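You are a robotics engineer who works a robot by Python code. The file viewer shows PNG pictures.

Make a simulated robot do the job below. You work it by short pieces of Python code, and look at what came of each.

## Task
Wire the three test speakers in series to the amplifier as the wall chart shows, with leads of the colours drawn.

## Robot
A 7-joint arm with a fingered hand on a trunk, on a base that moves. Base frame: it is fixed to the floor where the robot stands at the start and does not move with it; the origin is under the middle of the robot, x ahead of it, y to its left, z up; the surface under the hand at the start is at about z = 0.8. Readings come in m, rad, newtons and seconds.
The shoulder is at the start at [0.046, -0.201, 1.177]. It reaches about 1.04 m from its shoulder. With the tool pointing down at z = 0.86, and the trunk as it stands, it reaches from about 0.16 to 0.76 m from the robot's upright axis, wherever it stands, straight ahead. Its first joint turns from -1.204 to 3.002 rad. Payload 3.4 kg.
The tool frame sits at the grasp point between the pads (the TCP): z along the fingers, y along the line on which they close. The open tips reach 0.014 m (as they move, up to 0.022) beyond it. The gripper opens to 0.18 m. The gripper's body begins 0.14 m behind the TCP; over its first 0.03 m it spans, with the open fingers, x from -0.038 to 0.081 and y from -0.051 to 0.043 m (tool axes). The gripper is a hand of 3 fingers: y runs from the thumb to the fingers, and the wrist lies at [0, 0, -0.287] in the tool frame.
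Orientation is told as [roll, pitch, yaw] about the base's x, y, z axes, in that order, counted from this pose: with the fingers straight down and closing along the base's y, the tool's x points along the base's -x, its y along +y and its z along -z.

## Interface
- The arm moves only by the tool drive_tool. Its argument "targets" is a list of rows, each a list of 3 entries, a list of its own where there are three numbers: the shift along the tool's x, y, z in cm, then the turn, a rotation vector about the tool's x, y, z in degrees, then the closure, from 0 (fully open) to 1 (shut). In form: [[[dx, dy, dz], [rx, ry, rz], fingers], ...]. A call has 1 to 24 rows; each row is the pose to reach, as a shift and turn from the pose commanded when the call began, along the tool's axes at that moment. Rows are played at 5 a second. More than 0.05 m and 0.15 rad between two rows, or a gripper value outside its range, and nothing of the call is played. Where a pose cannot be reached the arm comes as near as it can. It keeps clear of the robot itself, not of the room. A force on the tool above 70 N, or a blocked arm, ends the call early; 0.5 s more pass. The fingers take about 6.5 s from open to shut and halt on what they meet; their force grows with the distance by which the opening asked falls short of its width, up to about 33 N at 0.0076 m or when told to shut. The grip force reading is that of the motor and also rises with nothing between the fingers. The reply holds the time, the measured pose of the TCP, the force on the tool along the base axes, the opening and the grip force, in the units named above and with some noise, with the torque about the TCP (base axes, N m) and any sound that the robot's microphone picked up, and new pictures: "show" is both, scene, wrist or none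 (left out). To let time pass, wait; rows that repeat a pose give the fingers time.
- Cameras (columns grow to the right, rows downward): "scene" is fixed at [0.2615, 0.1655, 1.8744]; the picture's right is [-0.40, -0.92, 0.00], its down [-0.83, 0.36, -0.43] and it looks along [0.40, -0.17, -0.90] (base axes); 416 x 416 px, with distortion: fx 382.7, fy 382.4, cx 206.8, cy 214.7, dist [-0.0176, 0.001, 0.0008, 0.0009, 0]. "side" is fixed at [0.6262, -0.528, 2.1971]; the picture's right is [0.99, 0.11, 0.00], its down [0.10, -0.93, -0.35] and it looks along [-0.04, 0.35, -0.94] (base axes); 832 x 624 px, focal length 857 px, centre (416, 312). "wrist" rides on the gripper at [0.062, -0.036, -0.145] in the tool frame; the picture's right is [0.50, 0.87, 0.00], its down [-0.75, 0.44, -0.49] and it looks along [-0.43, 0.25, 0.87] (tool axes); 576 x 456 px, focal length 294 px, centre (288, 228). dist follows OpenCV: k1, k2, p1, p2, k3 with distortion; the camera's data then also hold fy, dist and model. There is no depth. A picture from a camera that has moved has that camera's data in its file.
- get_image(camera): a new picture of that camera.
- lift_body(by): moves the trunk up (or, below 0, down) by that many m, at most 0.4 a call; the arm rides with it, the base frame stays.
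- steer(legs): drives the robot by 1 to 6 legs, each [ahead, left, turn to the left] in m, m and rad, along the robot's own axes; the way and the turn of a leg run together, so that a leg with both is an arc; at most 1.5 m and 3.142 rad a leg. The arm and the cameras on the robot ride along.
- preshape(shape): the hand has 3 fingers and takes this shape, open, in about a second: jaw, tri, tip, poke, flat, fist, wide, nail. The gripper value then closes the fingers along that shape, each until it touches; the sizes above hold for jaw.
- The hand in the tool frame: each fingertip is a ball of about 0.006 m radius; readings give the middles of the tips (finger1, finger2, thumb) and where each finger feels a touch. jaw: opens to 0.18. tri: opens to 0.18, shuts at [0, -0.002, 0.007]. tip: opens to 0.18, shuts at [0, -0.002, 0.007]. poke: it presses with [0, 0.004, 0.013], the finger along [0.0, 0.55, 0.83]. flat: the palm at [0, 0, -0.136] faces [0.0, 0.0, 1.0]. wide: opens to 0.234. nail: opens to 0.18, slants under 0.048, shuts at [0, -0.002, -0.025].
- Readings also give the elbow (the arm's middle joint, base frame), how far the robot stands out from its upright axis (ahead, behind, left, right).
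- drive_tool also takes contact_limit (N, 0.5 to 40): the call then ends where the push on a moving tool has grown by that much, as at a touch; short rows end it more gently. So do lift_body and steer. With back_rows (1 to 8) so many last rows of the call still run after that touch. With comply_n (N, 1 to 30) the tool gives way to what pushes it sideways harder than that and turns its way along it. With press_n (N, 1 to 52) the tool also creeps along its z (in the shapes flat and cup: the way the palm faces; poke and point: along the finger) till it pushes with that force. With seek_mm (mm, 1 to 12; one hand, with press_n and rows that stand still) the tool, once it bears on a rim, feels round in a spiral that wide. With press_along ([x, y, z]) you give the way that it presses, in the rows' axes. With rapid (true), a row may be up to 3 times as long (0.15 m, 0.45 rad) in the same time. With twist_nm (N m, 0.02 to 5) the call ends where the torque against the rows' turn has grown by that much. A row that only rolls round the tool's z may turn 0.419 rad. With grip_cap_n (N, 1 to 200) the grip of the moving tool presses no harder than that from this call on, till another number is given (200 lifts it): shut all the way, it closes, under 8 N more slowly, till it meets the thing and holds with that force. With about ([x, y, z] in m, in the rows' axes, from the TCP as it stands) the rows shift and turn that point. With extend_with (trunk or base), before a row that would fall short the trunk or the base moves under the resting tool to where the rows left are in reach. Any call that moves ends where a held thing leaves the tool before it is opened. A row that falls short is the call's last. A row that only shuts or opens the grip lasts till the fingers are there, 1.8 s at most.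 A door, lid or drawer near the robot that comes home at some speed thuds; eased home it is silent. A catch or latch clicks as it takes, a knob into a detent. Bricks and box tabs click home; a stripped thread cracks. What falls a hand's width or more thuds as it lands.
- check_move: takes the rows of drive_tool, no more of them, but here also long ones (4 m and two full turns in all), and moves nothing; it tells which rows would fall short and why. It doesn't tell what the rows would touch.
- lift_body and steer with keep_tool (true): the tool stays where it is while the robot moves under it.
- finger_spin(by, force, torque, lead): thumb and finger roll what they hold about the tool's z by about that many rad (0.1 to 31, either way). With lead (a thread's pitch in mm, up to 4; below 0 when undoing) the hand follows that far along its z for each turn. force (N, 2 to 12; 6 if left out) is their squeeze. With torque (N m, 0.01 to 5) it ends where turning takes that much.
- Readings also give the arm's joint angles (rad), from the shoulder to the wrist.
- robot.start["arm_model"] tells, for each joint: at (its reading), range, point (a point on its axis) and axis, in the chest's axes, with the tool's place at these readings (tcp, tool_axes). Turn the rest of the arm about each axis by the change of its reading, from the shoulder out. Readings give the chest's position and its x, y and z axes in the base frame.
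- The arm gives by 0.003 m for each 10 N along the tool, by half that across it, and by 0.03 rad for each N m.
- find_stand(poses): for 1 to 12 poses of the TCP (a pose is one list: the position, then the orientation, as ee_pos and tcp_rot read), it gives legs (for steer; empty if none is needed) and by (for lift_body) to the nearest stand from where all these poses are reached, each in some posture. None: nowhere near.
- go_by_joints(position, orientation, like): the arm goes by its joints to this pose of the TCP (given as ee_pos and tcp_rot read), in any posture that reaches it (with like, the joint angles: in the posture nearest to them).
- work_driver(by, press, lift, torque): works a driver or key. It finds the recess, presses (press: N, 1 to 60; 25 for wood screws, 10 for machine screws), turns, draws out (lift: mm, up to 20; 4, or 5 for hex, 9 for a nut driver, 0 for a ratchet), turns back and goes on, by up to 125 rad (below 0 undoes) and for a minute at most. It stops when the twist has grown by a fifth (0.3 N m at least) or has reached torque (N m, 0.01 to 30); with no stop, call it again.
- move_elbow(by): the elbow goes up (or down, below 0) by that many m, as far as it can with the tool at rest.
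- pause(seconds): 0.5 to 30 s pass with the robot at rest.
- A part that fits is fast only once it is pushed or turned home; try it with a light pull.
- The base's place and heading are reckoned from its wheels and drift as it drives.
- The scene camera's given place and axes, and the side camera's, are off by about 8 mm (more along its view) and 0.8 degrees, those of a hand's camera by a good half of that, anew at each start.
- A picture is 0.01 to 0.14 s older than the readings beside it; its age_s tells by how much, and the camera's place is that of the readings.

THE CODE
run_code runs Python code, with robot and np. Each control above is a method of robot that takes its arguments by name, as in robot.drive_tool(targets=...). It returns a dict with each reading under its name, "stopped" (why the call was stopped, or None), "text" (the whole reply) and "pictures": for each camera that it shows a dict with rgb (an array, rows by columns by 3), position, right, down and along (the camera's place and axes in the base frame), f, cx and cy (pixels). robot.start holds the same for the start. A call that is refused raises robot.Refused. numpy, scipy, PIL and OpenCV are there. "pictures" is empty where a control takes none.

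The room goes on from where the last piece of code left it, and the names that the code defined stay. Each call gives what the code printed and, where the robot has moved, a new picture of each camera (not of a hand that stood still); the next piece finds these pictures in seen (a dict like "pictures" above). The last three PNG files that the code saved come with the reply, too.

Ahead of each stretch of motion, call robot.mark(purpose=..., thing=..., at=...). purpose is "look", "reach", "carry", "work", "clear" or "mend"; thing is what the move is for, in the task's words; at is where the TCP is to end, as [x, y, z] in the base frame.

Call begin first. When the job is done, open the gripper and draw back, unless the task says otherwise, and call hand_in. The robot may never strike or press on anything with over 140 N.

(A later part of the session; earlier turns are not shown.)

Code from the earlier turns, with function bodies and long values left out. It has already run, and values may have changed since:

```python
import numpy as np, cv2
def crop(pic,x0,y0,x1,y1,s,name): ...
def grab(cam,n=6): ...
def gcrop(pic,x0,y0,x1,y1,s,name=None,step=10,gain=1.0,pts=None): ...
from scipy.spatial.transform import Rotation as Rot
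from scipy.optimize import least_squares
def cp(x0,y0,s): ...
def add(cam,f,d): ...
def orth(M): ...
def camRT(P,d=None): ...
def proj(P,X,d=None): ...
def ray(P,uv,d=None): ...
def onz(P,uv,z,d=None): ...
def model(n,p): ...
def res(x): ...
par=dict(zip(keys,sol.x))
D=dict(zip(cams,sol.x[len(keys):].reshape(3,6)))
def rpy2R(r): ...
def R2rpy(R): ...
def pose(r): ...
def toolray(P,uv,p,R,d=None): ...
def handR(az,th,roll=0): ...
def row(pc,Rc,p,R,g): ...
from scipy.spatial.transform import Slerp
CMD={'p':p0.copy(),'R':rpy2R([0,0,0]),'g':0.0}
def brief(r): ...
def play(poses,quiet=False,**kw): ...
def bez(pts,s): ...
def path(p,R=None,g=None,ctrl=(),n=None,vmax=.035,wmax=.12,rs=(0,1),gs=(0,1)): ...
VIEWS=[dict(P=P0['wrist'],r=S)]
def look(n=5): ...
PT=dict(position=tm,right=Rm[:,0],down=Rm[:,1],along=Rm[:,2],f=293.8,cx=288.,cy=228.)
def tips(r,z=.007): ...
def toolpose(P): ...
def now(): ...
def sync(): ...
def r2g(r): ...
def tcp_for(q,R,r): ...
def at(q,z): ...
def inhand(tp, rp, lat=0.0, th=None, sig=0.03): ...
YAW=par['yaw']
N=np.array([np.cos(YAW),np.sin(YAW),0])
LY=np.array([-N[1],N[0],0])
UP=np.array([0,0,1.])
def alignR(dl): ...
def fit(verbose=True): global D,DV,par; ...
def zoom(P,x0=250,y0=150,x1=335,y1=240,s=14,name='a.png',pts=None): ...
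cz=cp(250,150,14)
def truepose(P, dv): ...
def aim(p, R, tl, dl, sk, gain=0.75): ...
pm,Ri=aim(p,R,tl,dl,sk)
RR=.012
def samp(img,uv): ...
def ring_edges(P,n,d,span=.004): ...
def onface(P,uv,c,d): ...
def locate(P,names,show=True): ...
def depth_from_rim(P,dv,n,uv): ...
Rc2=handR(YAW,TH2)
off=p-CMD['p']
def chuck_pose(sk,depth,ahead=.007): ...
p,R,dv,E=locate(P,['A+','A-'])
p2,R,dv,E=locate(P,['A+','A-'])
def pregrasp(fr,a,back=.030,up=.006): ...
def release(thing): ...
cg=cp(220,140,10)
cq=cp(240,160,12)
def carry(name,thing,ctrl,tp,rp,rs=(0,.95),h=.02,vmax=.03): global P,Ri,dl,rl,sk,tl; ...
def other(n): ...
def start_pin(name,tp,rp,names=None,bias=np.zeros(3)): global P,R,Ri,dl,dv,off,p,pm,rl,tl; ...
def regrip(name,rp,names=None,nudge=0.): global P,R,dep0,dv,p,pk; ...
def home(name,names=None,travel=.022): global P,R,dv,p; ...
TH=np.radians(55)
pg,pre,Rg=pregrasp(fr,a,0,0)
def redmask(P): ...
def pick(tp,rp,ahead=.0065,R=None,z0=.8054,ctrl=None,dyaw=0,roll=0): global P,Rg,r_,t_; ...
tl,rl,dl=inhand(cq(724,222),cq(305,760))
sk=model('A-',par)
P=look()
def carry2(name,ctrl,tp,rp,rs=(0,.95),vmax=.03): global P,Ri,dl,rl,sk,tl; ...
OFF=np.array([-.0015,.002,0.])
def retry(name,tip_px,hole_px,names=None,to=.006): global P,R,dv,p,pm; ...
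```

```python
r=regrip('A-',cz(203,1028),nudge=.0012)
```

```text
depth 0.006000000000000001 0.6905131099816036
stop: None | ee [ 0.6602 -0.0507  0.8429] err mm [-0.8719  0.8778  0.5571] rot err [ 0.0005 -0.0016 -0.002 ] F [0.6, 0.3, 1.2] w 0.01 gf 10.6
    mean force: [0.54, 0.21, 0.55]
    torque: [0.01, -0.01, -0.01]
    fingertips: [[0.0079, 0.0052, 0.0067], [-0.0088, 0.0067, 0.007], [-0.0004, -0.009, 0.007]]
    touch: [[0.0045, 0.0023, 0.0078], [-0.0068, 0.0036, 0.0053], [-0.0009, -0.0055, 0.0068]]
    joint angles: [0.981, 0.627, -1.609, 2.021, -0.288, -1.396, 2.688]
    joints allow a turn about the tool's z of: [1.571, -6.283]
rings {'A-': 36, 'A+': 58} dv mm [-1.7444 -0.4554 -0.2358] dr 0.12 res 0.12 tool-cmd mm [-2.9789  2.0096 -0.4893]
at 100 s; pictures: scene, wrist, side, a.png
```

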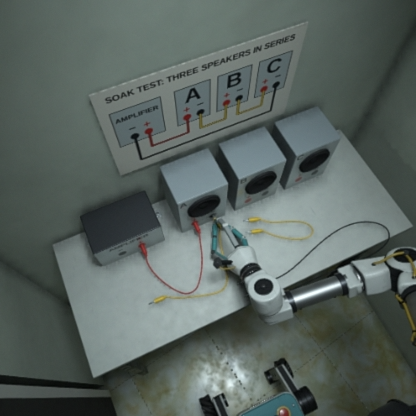

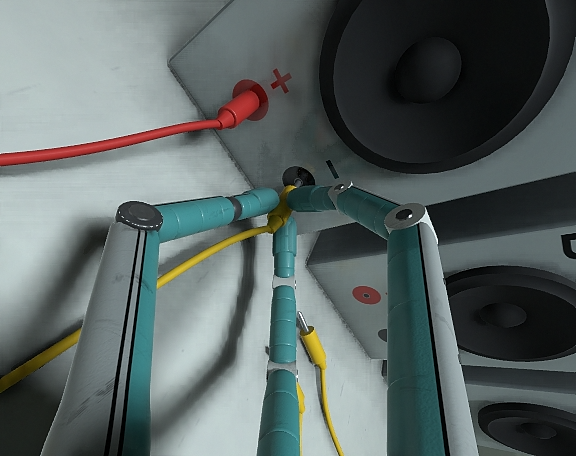

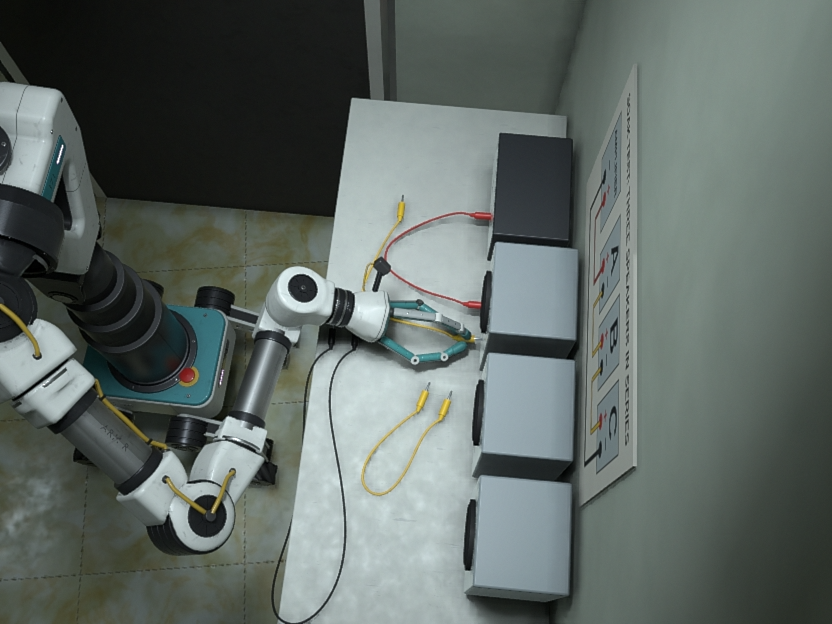

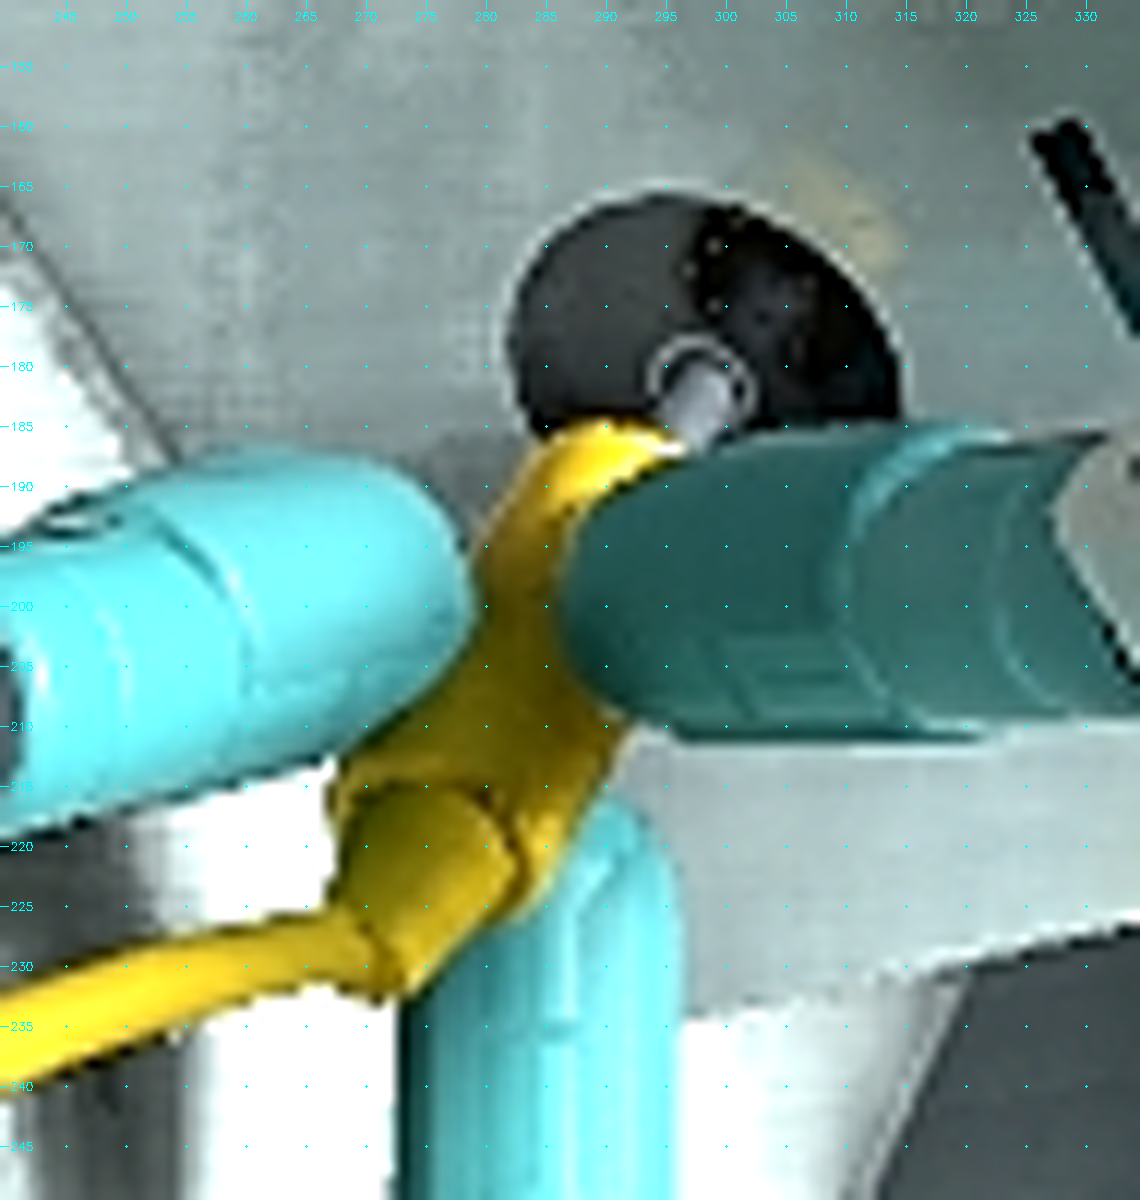

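```python
r=home('A-',travel=.0215)
Ps=grab('side'); gcrop(Ps,345,180,465,300,8,'a.png',step=10)
```

```text
stop: stopped in row 12: the force on the tool changed by as much as was asked; the commanded pose now lies on the row's line, as far along as the tool got | ee [ 0.6741 -0.0487  0.8439] err mm [-8.4684  2.4877  1.5571] rot err [ 0.0017 -0.0017 -0.0012] F [-4.5, 0.6, 2.6] w 0.0108 gf 15.2
    torque: [-0.02, -0.05, -0.03]
    fingertips: [[0.0081, 0.004, 0.0055], [-0.0095, 0.0061, 0.0073], [0.0003, -0.0102, 0.006]]
    touch: [[0.0047, 0.0025, 0.0094], [-0.0069, 0.0027, 0.0064], [-0.0008, -0.0053, 0.0058]]
    joint angles: [0.984, 0.614, -1.587, 1.984, -0.272, -1.365, 2.676]
    joints allow a turn about the tool's z of: [1.571, -6.283]
    heard: snap
    stopped in row 12: the force on the tool changed by as much as was asked; the commanded pose now lies on the row's line, as far along as the tool got
rings {'A-': 17, 'A+': 56} dv mm [-1.9991  0.431  -0.8868] dr 0.12 res 0.12 tool-cmd mm [-1.7411  0.3513 -1.6052]
travel 0.014285696309109364
stop: None | ee [ 0.6734 -0.0509  0.844 ] err mm [-0.4811  0.4454  1.6571] rot err [ 0.0001 -0.0021 -0.0038] F [2.4, 0.5, 1.9] w 0.0102 gf 15.1
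    torque: [0.06, -0.04, 0.03]
    fingertips: [[0.0079, 0.0029, 0.0057], [-0.0095, 0.0061, 0.0073], [-0.0001, -0.0102, 0.0069]]
    touch: [[0.0063, 0.0024, 0.0077], [-0.0058, 0.0031, 0.0057], [-0.0016, -0.0072, 0.0059]]
    joint angles: [0.981, 0.618, -1.585, 1.99, -0.276, -1.368, 2.674]
    joints allow a turn about the tool's z of: [1.571, -6.283]
rings {'A-': 21, 'A+': 56} dv mm [-0.4771 -0.9338 -1.2953] dr 0.11 res 0.09 tool-cmd mm [-2.763   2.304   0.1722]
moved in pull -0.001253188293877479
at 104 s; pictures: scene, wrist, side, b.png, a.png
```

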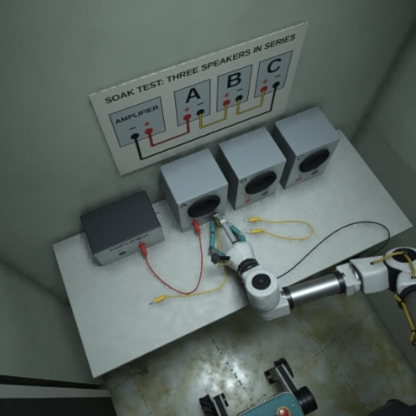

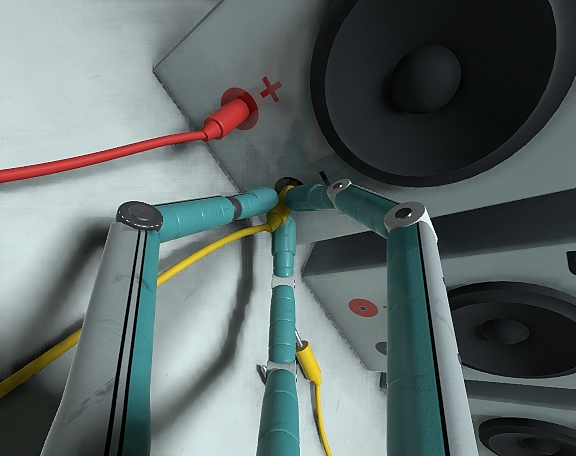

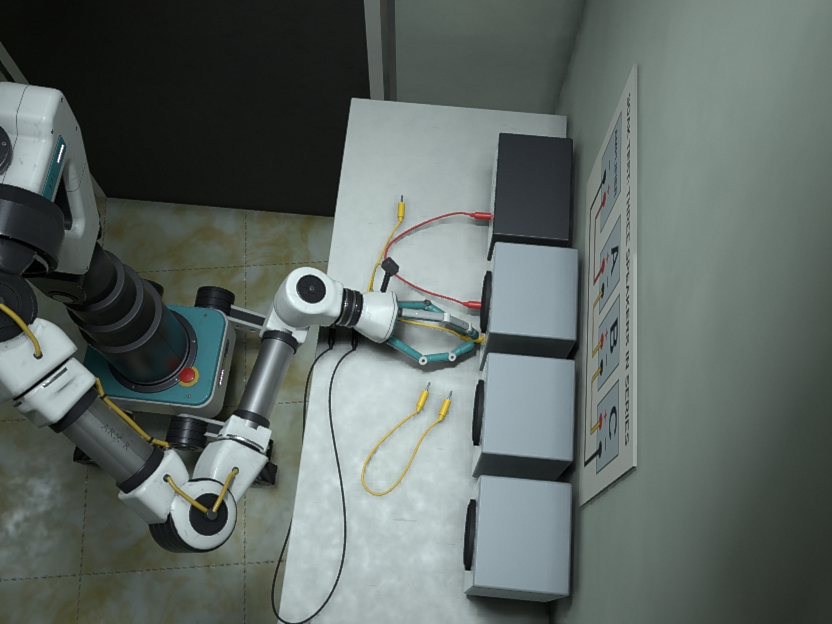

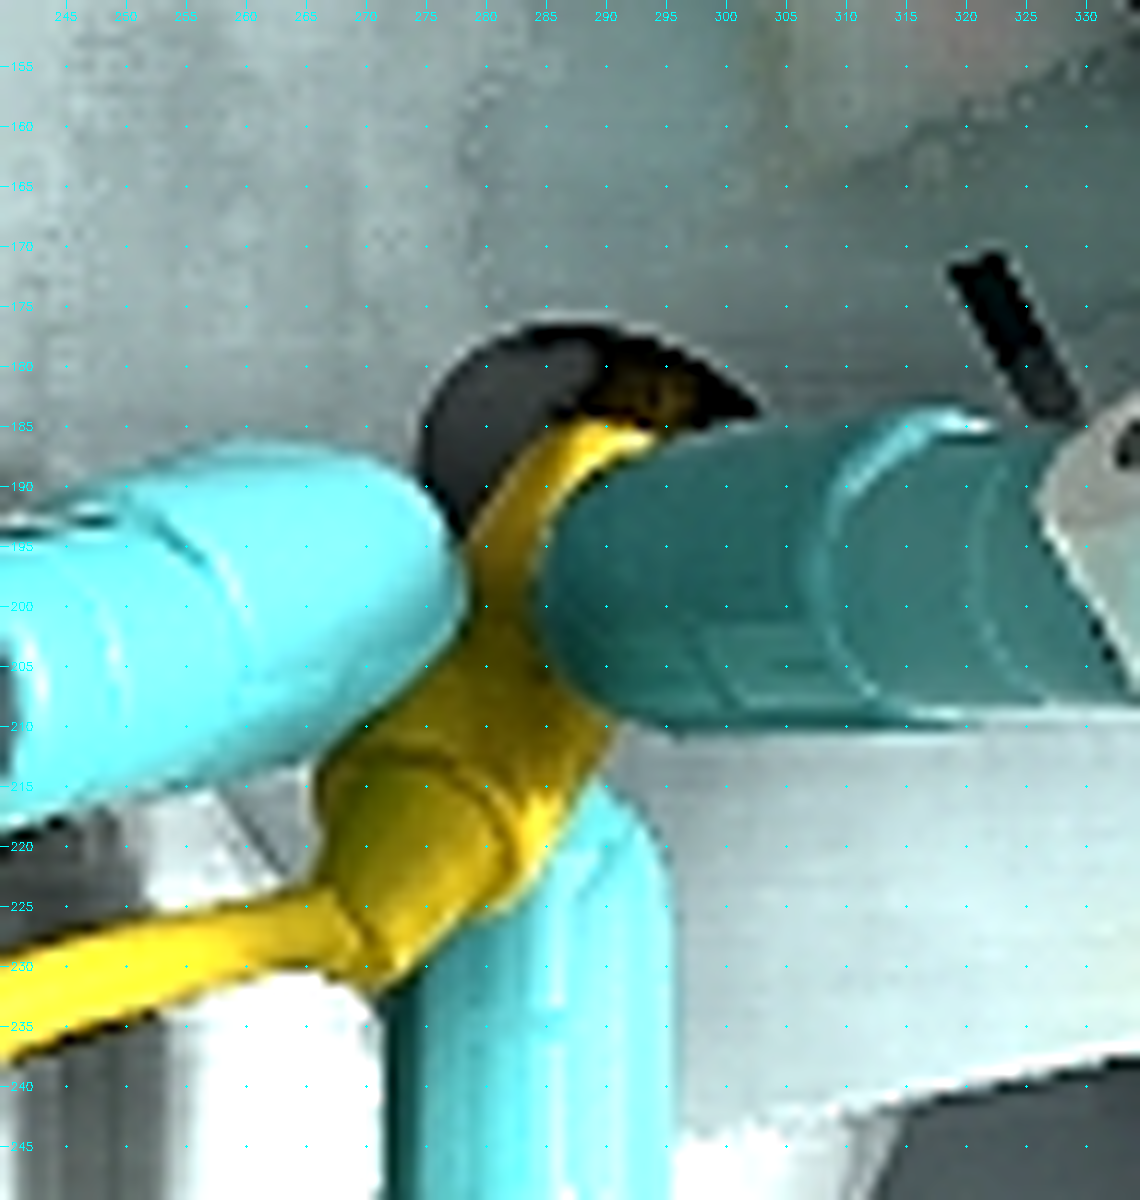

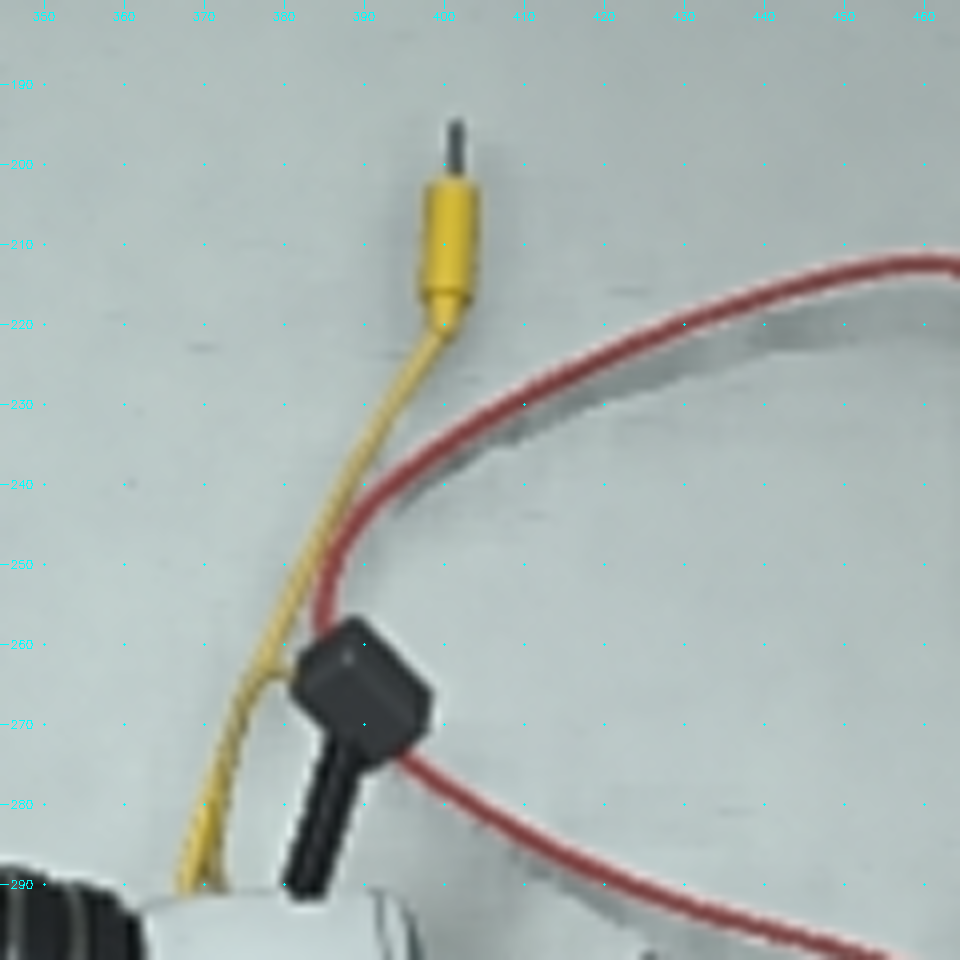

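```python
def goto_plug(fr,a,thing,prev,c1=None,c2=None):
    global pg,Rg,P
    f=np.array([np.cos(a),np.sin(a),0]); pg,pre,Rg=pregrasp(fr,a,.032,.003); pre=pre-OFF
    t=robot.check_move(targets=[row(CMD['p'],CMD['R'],CMD['p']-.03*N+.04*UP,CMD['R'],.85),row(CMD['p'],CMD['R'],pre,Rg,.85),row(CMD['p'],CMD['R'],pg,Rg,.85)])['text']
    if not t.startswith('every row'): print(t); return
    if prev:
        r=release(prev)
        if r['stopped'] or r['gripper_width']<.02: return r
    robot.mark(purpose='reach',thing=thing,at=pg.tolist())
    ps=path(pre,Rg,ctrl=[CMD['p']-.04*N+.04*UP if c1 is None else c1,pre-.03*Rg[:,2]+.035*UP if c2 is None else c2],wmax=.12,rs=(.05,.97)); print(len(ps))
    while ps:
        r=play(ps[:24]); ps=ps[24:]
        if r['stopped']: break
    P=look(); gcrop(P,220,140,340,260,10,'a.png',pts=proj(P,np.array([fr+.0173*f,fr-.0286*f]),D['wrist']))
    return r
r=goto_plug(model('Y2f',par),par['Y2a'],'second yellow lead, first plug','yellow plug in speaker A -')
```

```text
stop: None | ee [ 0.6564 -0.0503  0.8567] err mm [-3.4834  1.2994  0.3571] rot err [ 0.0015 -0.0001 -0.0016] F [-0.9, -0.2, 0.0] w 0.0284 gf 0.0
    torque: [0.02, -0.02, 0.03]
    fingertips: [[0.0169, 0.0104, 0.007], [-0.0164, 0.0099, 0.0071], [0.0008, -0.0199, 0.007]]
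    joint angles: [0.972, 0.63, -1.573, 2.056, -0.274, -1.419, 2.649]
    joints allow a turn about the tool's z of: [1.571, -6.283]
16
stop: None | ee [ 0.6334 -0.1995  0.8372] err mm [-3.7094  0.8047  0.9862] rot err [ 0.0003 -0.0038  0.0018] F [0.3, 0.3, -0.2] w 0.0284 gf 0.1
    torque: [0.0, 0.02, -0.01]
    fingertips: [[0.0169, 0.0104, 0.007], [-0.0164, 0.0099, 0.0071], [0.0008, -0.0199, 0.007]]
    joint angles: [1.784, 1.021, -2.396, 1.484, -0.019, 0.724, 2.197]
    joints allow a turn about the tool's z of: [0.873, -5.76]
at 110 s; pictures: scene, wrist, side, a.png
```

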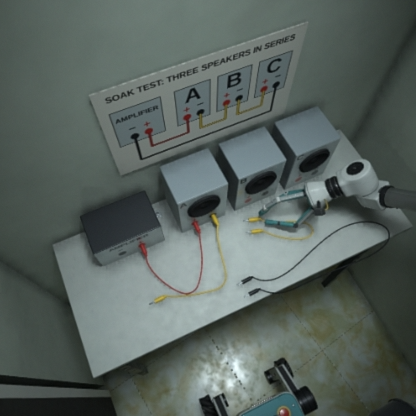

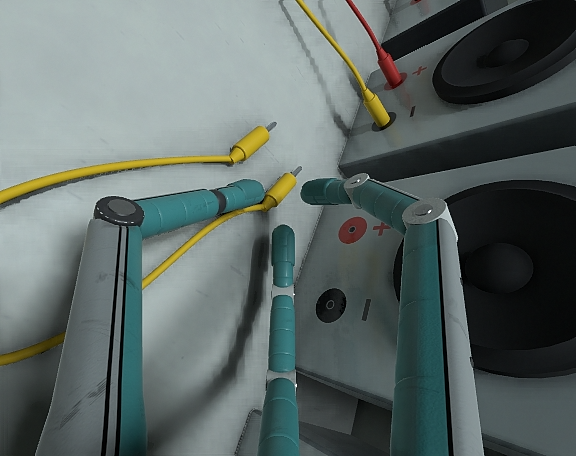

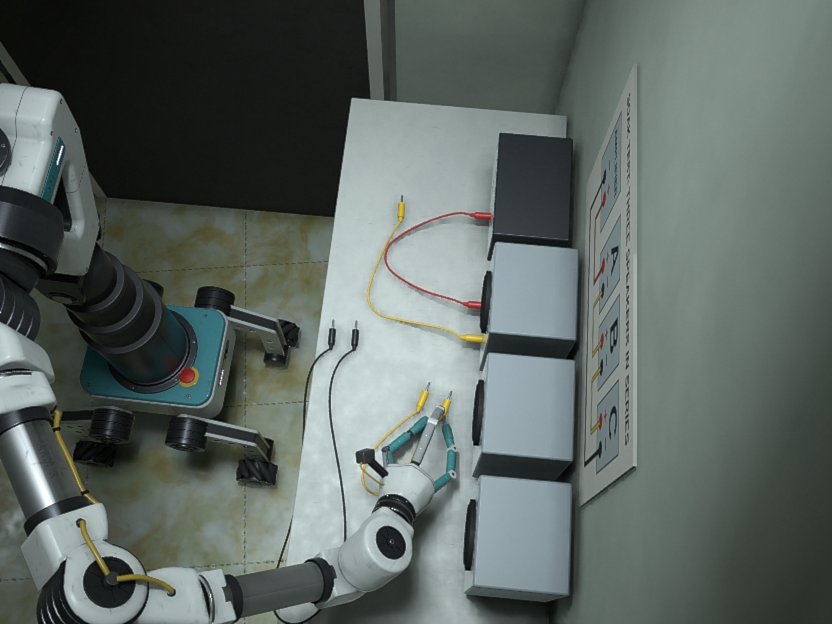

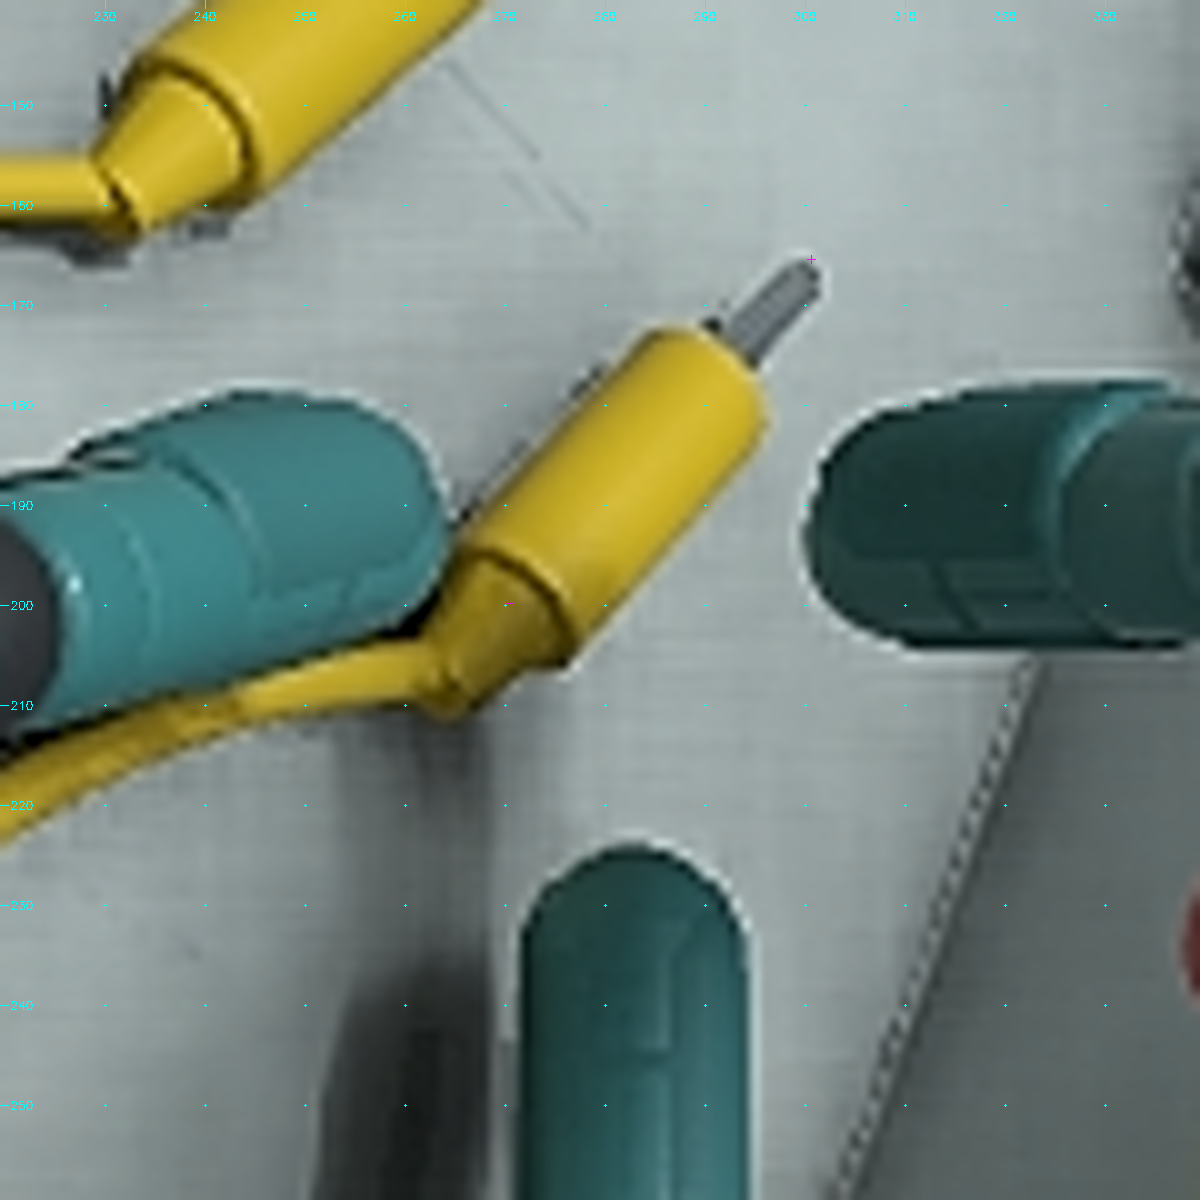

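```python
p,R,dv,E=locate(P,['B+','B-'])
CMD['p']=CMD['p']+np.array([-.003,.002,0]); OFF=np.zeros(3)
r=pick(cg(816,263),cg(510,610),ahead=.008)
```

```text
rings {'B+': 72, 'B-': 60} dv mm [-0.2571  0.0045 -0.8183] dr 0.09 res 0.21 tool-cmd mm [-4.5873  0.7088 -0.4121]
plug [ 0.6553 -0.1325  0.8056] [ 0.6428 -0.1775  0.8056] 0.04663293007629455 1.2992838855613686 dz 8.31875044949304e-05
stop: None | ee [ 0.6445 -0.1722  0.8161] err mm [ 0.0522 -0.7822  1.5249] rot err [ 0.0024 -0.0034  0.0035] F [-0.4, -0.3, 3.0] w 0.014 gf 2.9
    mean force: [-0.97, -0.26, 3.25]
    torque: [0.08, 0.06, 0.02]
    fingertips: [[0.0073, 0.0046, 0.0057], [-0.01, 0.0072, 0.0074], [-0.0004, -0.0117, 0.0061]]
    touch: [-, [-0.008, 0.0029, 0.0068], [-0.0033, -0.0102, 0.0111]]
    joint angles: [1.606, 0.993, -2.185, 1.426, -0.143, 0.703, 2.285]
    joints allow a turn about the tool's z of: [0.873, -5.76]
at 113 s; pictures: scene, wrist, side, a.png
```

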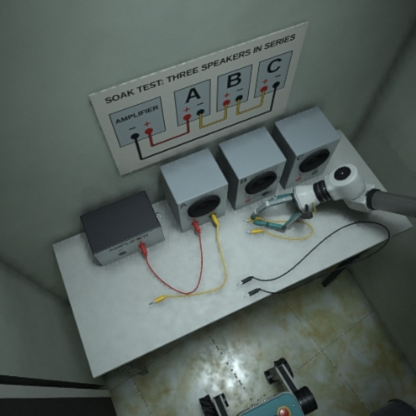

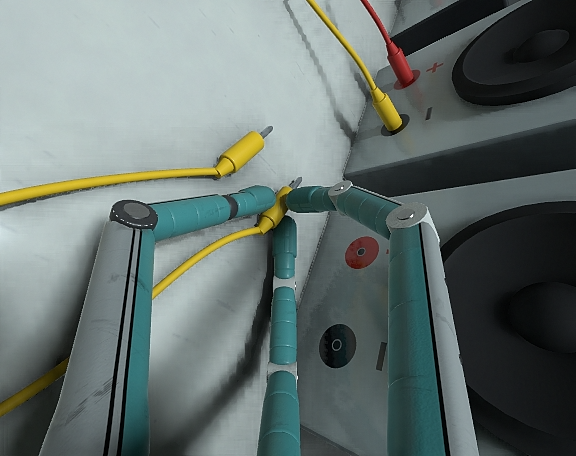

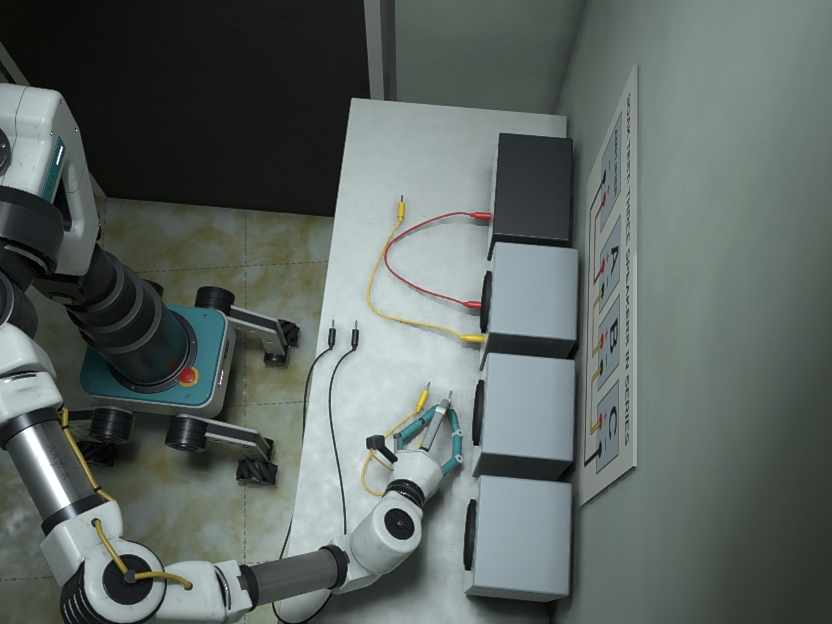

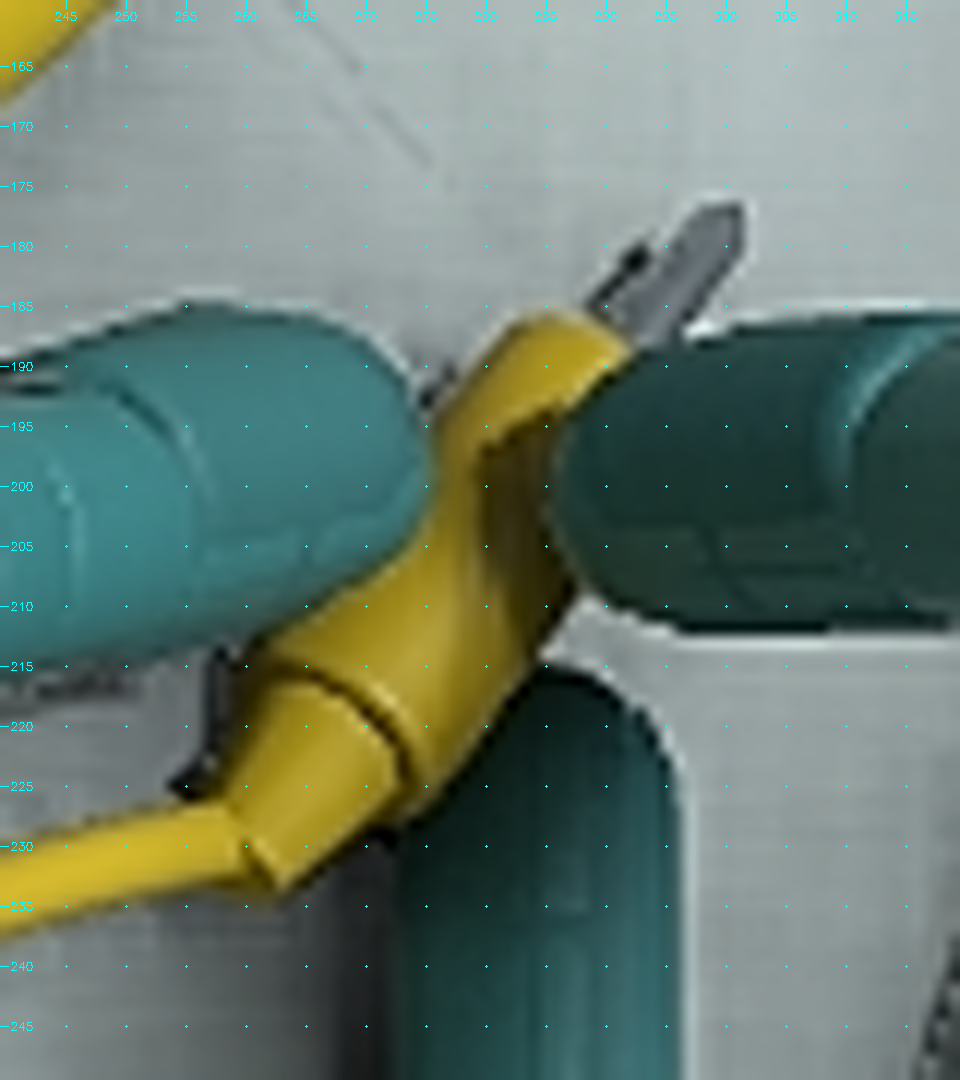

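```python
def reach_ok(name):
    sk=model(name,par); R1=handR(YAW,TH)
    t=robot.check_move(targets=[row(CMD['p'],CMD['R'],CMD['p']+.04*UP,CMD['R'],.9),row(CMD['p'],CMD['R'],sk-.07*N+.015*UP,R1,.9),row(CMD['p'],CMD['R'],chuck_pose(sk,.003),Rc2,.9),row(CMD['p'],CMD['R'],chuck_pose(sk,.025),Rc2,.9)])['text']
    print(t.split('\n')[0]); return t.startswith('every row')
if reach_ok('C+'):
    r=carry('C+','second yellow lead, first plug, to speaker C +',[[.615,-.27,.875]],cq(738,203),cq(325,745),rs=(.05,.95),vmax=.022)
```

```text
every row is in reach
in hand: from rear 9.1 lat 0.1 up 0.0 mm, yaw 2.3 pitch 0.2 deg [ 0.1  0.3 -0.  -0.3  0.1  1.4  0.1  0. ]
rows 16
stop: None | ee [ 0.6493 -0.3515  0.8476] err mm [ 0.0214 -1.9574  0.8364] rot err [-0.0035 -0.0021 -0.0016] F [0.7, 0.5, -0.1] w 0.0144 gf 2.8
    torque: [-0.01, 0.02, -0.01]
    fingertips: [[0.0073, 0.0046, 0.0057], [-0.0102, 0.0069, 0.0072], [0.0005, -0.0121, 0.0053]]
    touch: [-, [-0.0082, 0.0028, 0.0069], [-0.0037, -0.0078, 0.0066]]
    joint angles: [1.581, 1.326, -2.136, 2.119, -0.023, -0.784, 2.773]
    joints allow a turn about the tool's z of: [0.349, -5.934]
at 118 s; pictures: scene, wrist, side, a.png
```

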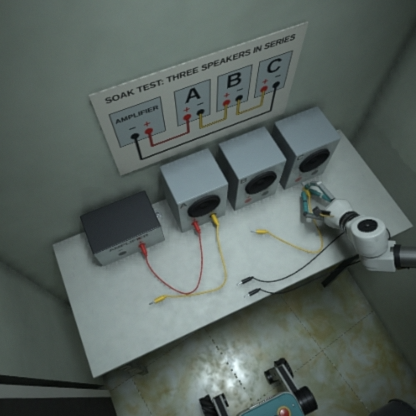

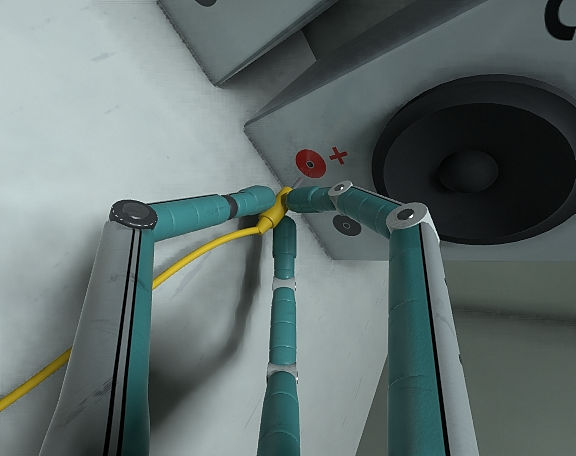

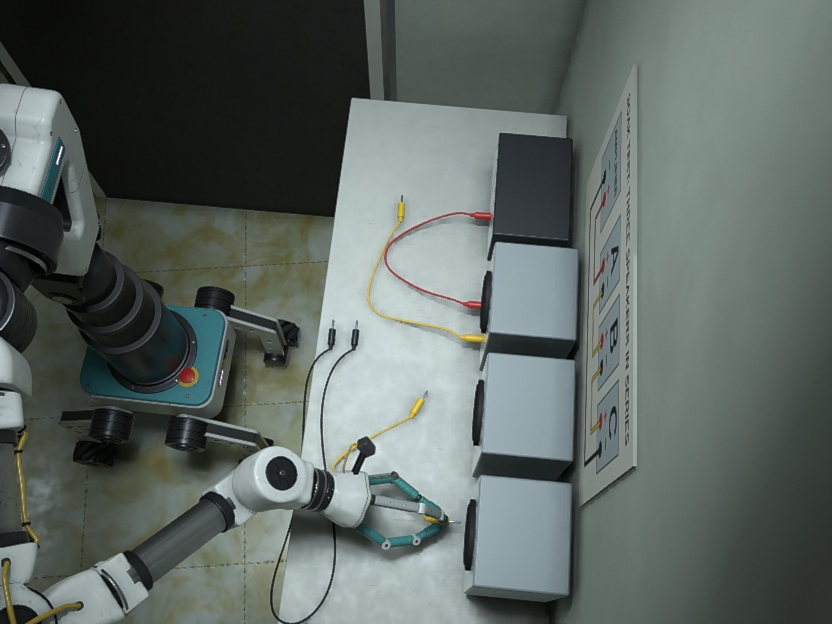

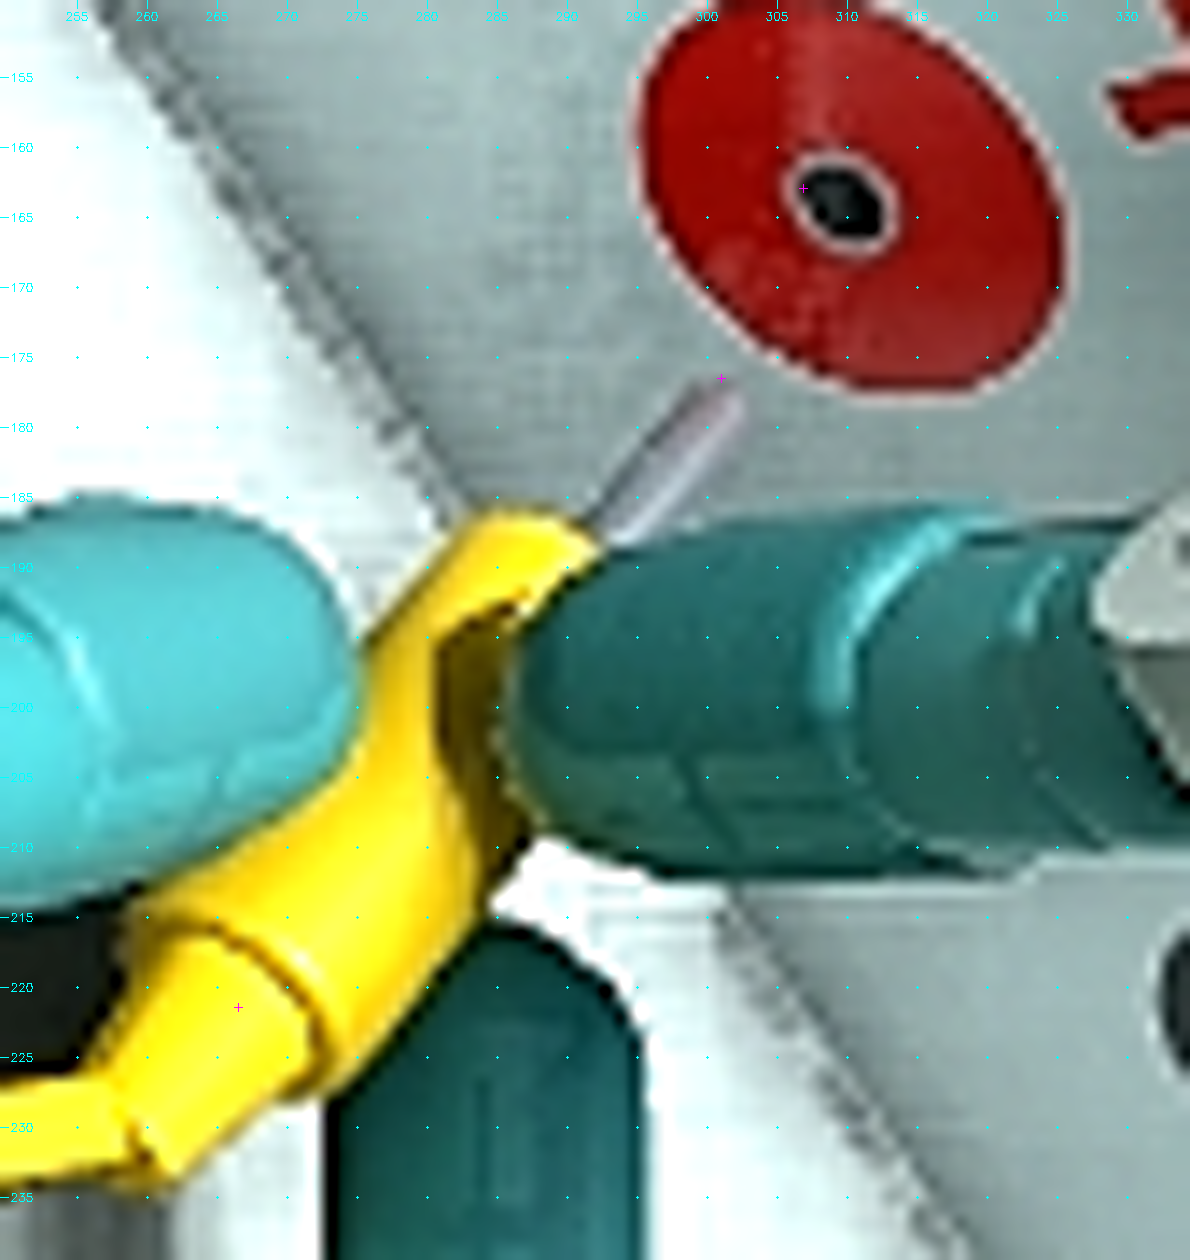

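```python
def locate(P,names,show=True):
    dv=np.zeros(6)
    for span in (.005,.002):
        E={n:ring_edges(P,n,D['wrist']+dv,span) for n in names}; E={n:e for n,e in E.items() if len(e)>8}
        def rs(x):
            o=[(np.linalg.norm(onface(P,e,model(n,par),D['wrist']+x[:6])-model(n,par),axis=1)-RR-x[6])/(.0002 if n==names[0] else .0005) for n,e in E.items()]
            return np.concatenate(o+[x[:3]/.0018,x[3:6]/.002,[(x[6]-.00009)/.00005]])
        s=least_squares(rs,np.r_[dv,0],loss='soft_l1',x_scale=.001); dv=s.x[:6]
    p,R=truepose(P,dv)
    if show: print('rings',{n:len(e) for n,e in E.items()},'dv mm',dv[:3]*1e3,'dr',(s.x[6]*1e3).round(2),'res',np.median(abs(s.fun)).round(2),'tool-cmd mm',(p-CMD['p'])*1e3)
    return p,R,dv,E
BIAS=.0008*LY+.0011*UP
def start_pin(name,tp,rp,names=None):
    global tl,rl,dl,pm,Ri,P,p,R,dv,off
    names=names or [name,other(name)]
    tl,rl,dl=inhand(tp,rp); p,R,dv,E=locate(VIEWS[-1]['P'],names); sk=model(name,par)+BIAS
    print('hole - tip mm',np.array([N,LY,UP])@(sk-p-R@tl)*1e3,'dir',np.degrees(np.array([LY,UP])@(R@dl)))
    pm,Ri=aim(p,R,tl,dl,sk,gain=.5)
    robot.mark(purpose='work',thing='plug into socket '+name.replace('M','amplifier '),at=(pm+.0045*N).tolist())
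    p0_=CMD['p'].copy(); sl=Slerp([0,1],Rot.from_matrix([CMD['R'],Ri])); s0=(p0_-pm)@N; lat=p0_-pm-s0*N
    r=play([(pm+(s0+(-.004-s0)*k)*N+lat*(1-w),sl(w).as_matrix(),CMD['g']) for k,w in [(.25,.45),(.6,.85),(1,1)]],quiet=True)
    P=look(); p,R,dv,E=locate(P,names); off=p-CMD['p']; e=sk-p-R@tl; print('at mouth: hole - tip mm',np.array([N,LY,UP])@e*1e3)
    zoom(P,name='b.png',pts=proj(PT,np.array([tl,rl]),D['wrist']))
    pm=CMD['p']+e
    r=play([(pm+s*N,Ri,CMD['g']) for s in np.r_[-.003,np.arange(-.002,.0051,.001),.0057]],contact_limit=3.5)
    P=look(); p,R,dv,E=locate(P,names); s=(p-off-pm)@N; print('travel past mouth',s)
    if r['stopped']: CMD['p']=pm+s*N
    zoom(P,pts=np.r_[proj(PT,np.array([tl,rl]),D['wrist'])])
    return r
r=start_pin('C+',cz(735,385),cz(233,1010))
```

```text
in hand: from rear 9.3 lat 0.1 up 0.0 mm, yaw 1.6 pitch 1.3 deg [ 0.   0.2  0.  -0.2  0.1  0.9  0.4  0. ]
rings {'C+': 72, 'C-': 57} dv mm [-2.1344 -0.3559 -1.2397] dr 0.04 res 0.3 tool-cmd mm [-2.4176 -0.7093 -0.5123]
hole - tip mm [14.5977  1.9558  0.7398] dir [-0.6897  1.2884]
rings {'C+': 49, 'C-': 72} dv mm [-2.5875  0.4299 -1.9091] dr 0.08 res 0.29 tool-cmd mm [-3.1256  0.294  -0.5209]
at mouth: hole - tip mm [ 4.7036 -1.1608  0.0739]
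stop: None | ee [ 0.6694 -0.3502  0.8476] err mm [-0.9587 -1.6016 -0.4133] rot err [ 0.0033 -0.0028  0.0003] F [-3.8, -0.7, -0.4] w 0.015 gf 3.1
    torque: [0.0, 0.02, 0.07]
    fingertips: [[0.0073, 0.0046, 0.0057], [-0.0112, 0.0052, 0.0073], [-0.0002, -0.013, 0.0064]]
    touch: [-, [-0.0091, 0.0003, 0.0074], [-0.003, -0.0089, 0.0067]]
    joint angles: [1.538, 1.293, -2.056, 2.07, 0.052, -0.757, 2.716]
    joints allow a turn about the tool's z of: [0.349, -5.934]
rings {'C+': 40, 'C-': 72} dv mm [-1.664  -1.041  -1.8388] dr 0.09 res 0.26 tool-cmd mm [-3.051  -0.3461 -0.3997]
travel past mouth 0.005762998602414414
at 121 s; pictures: scene, wrist, side, b.png, a.png
```

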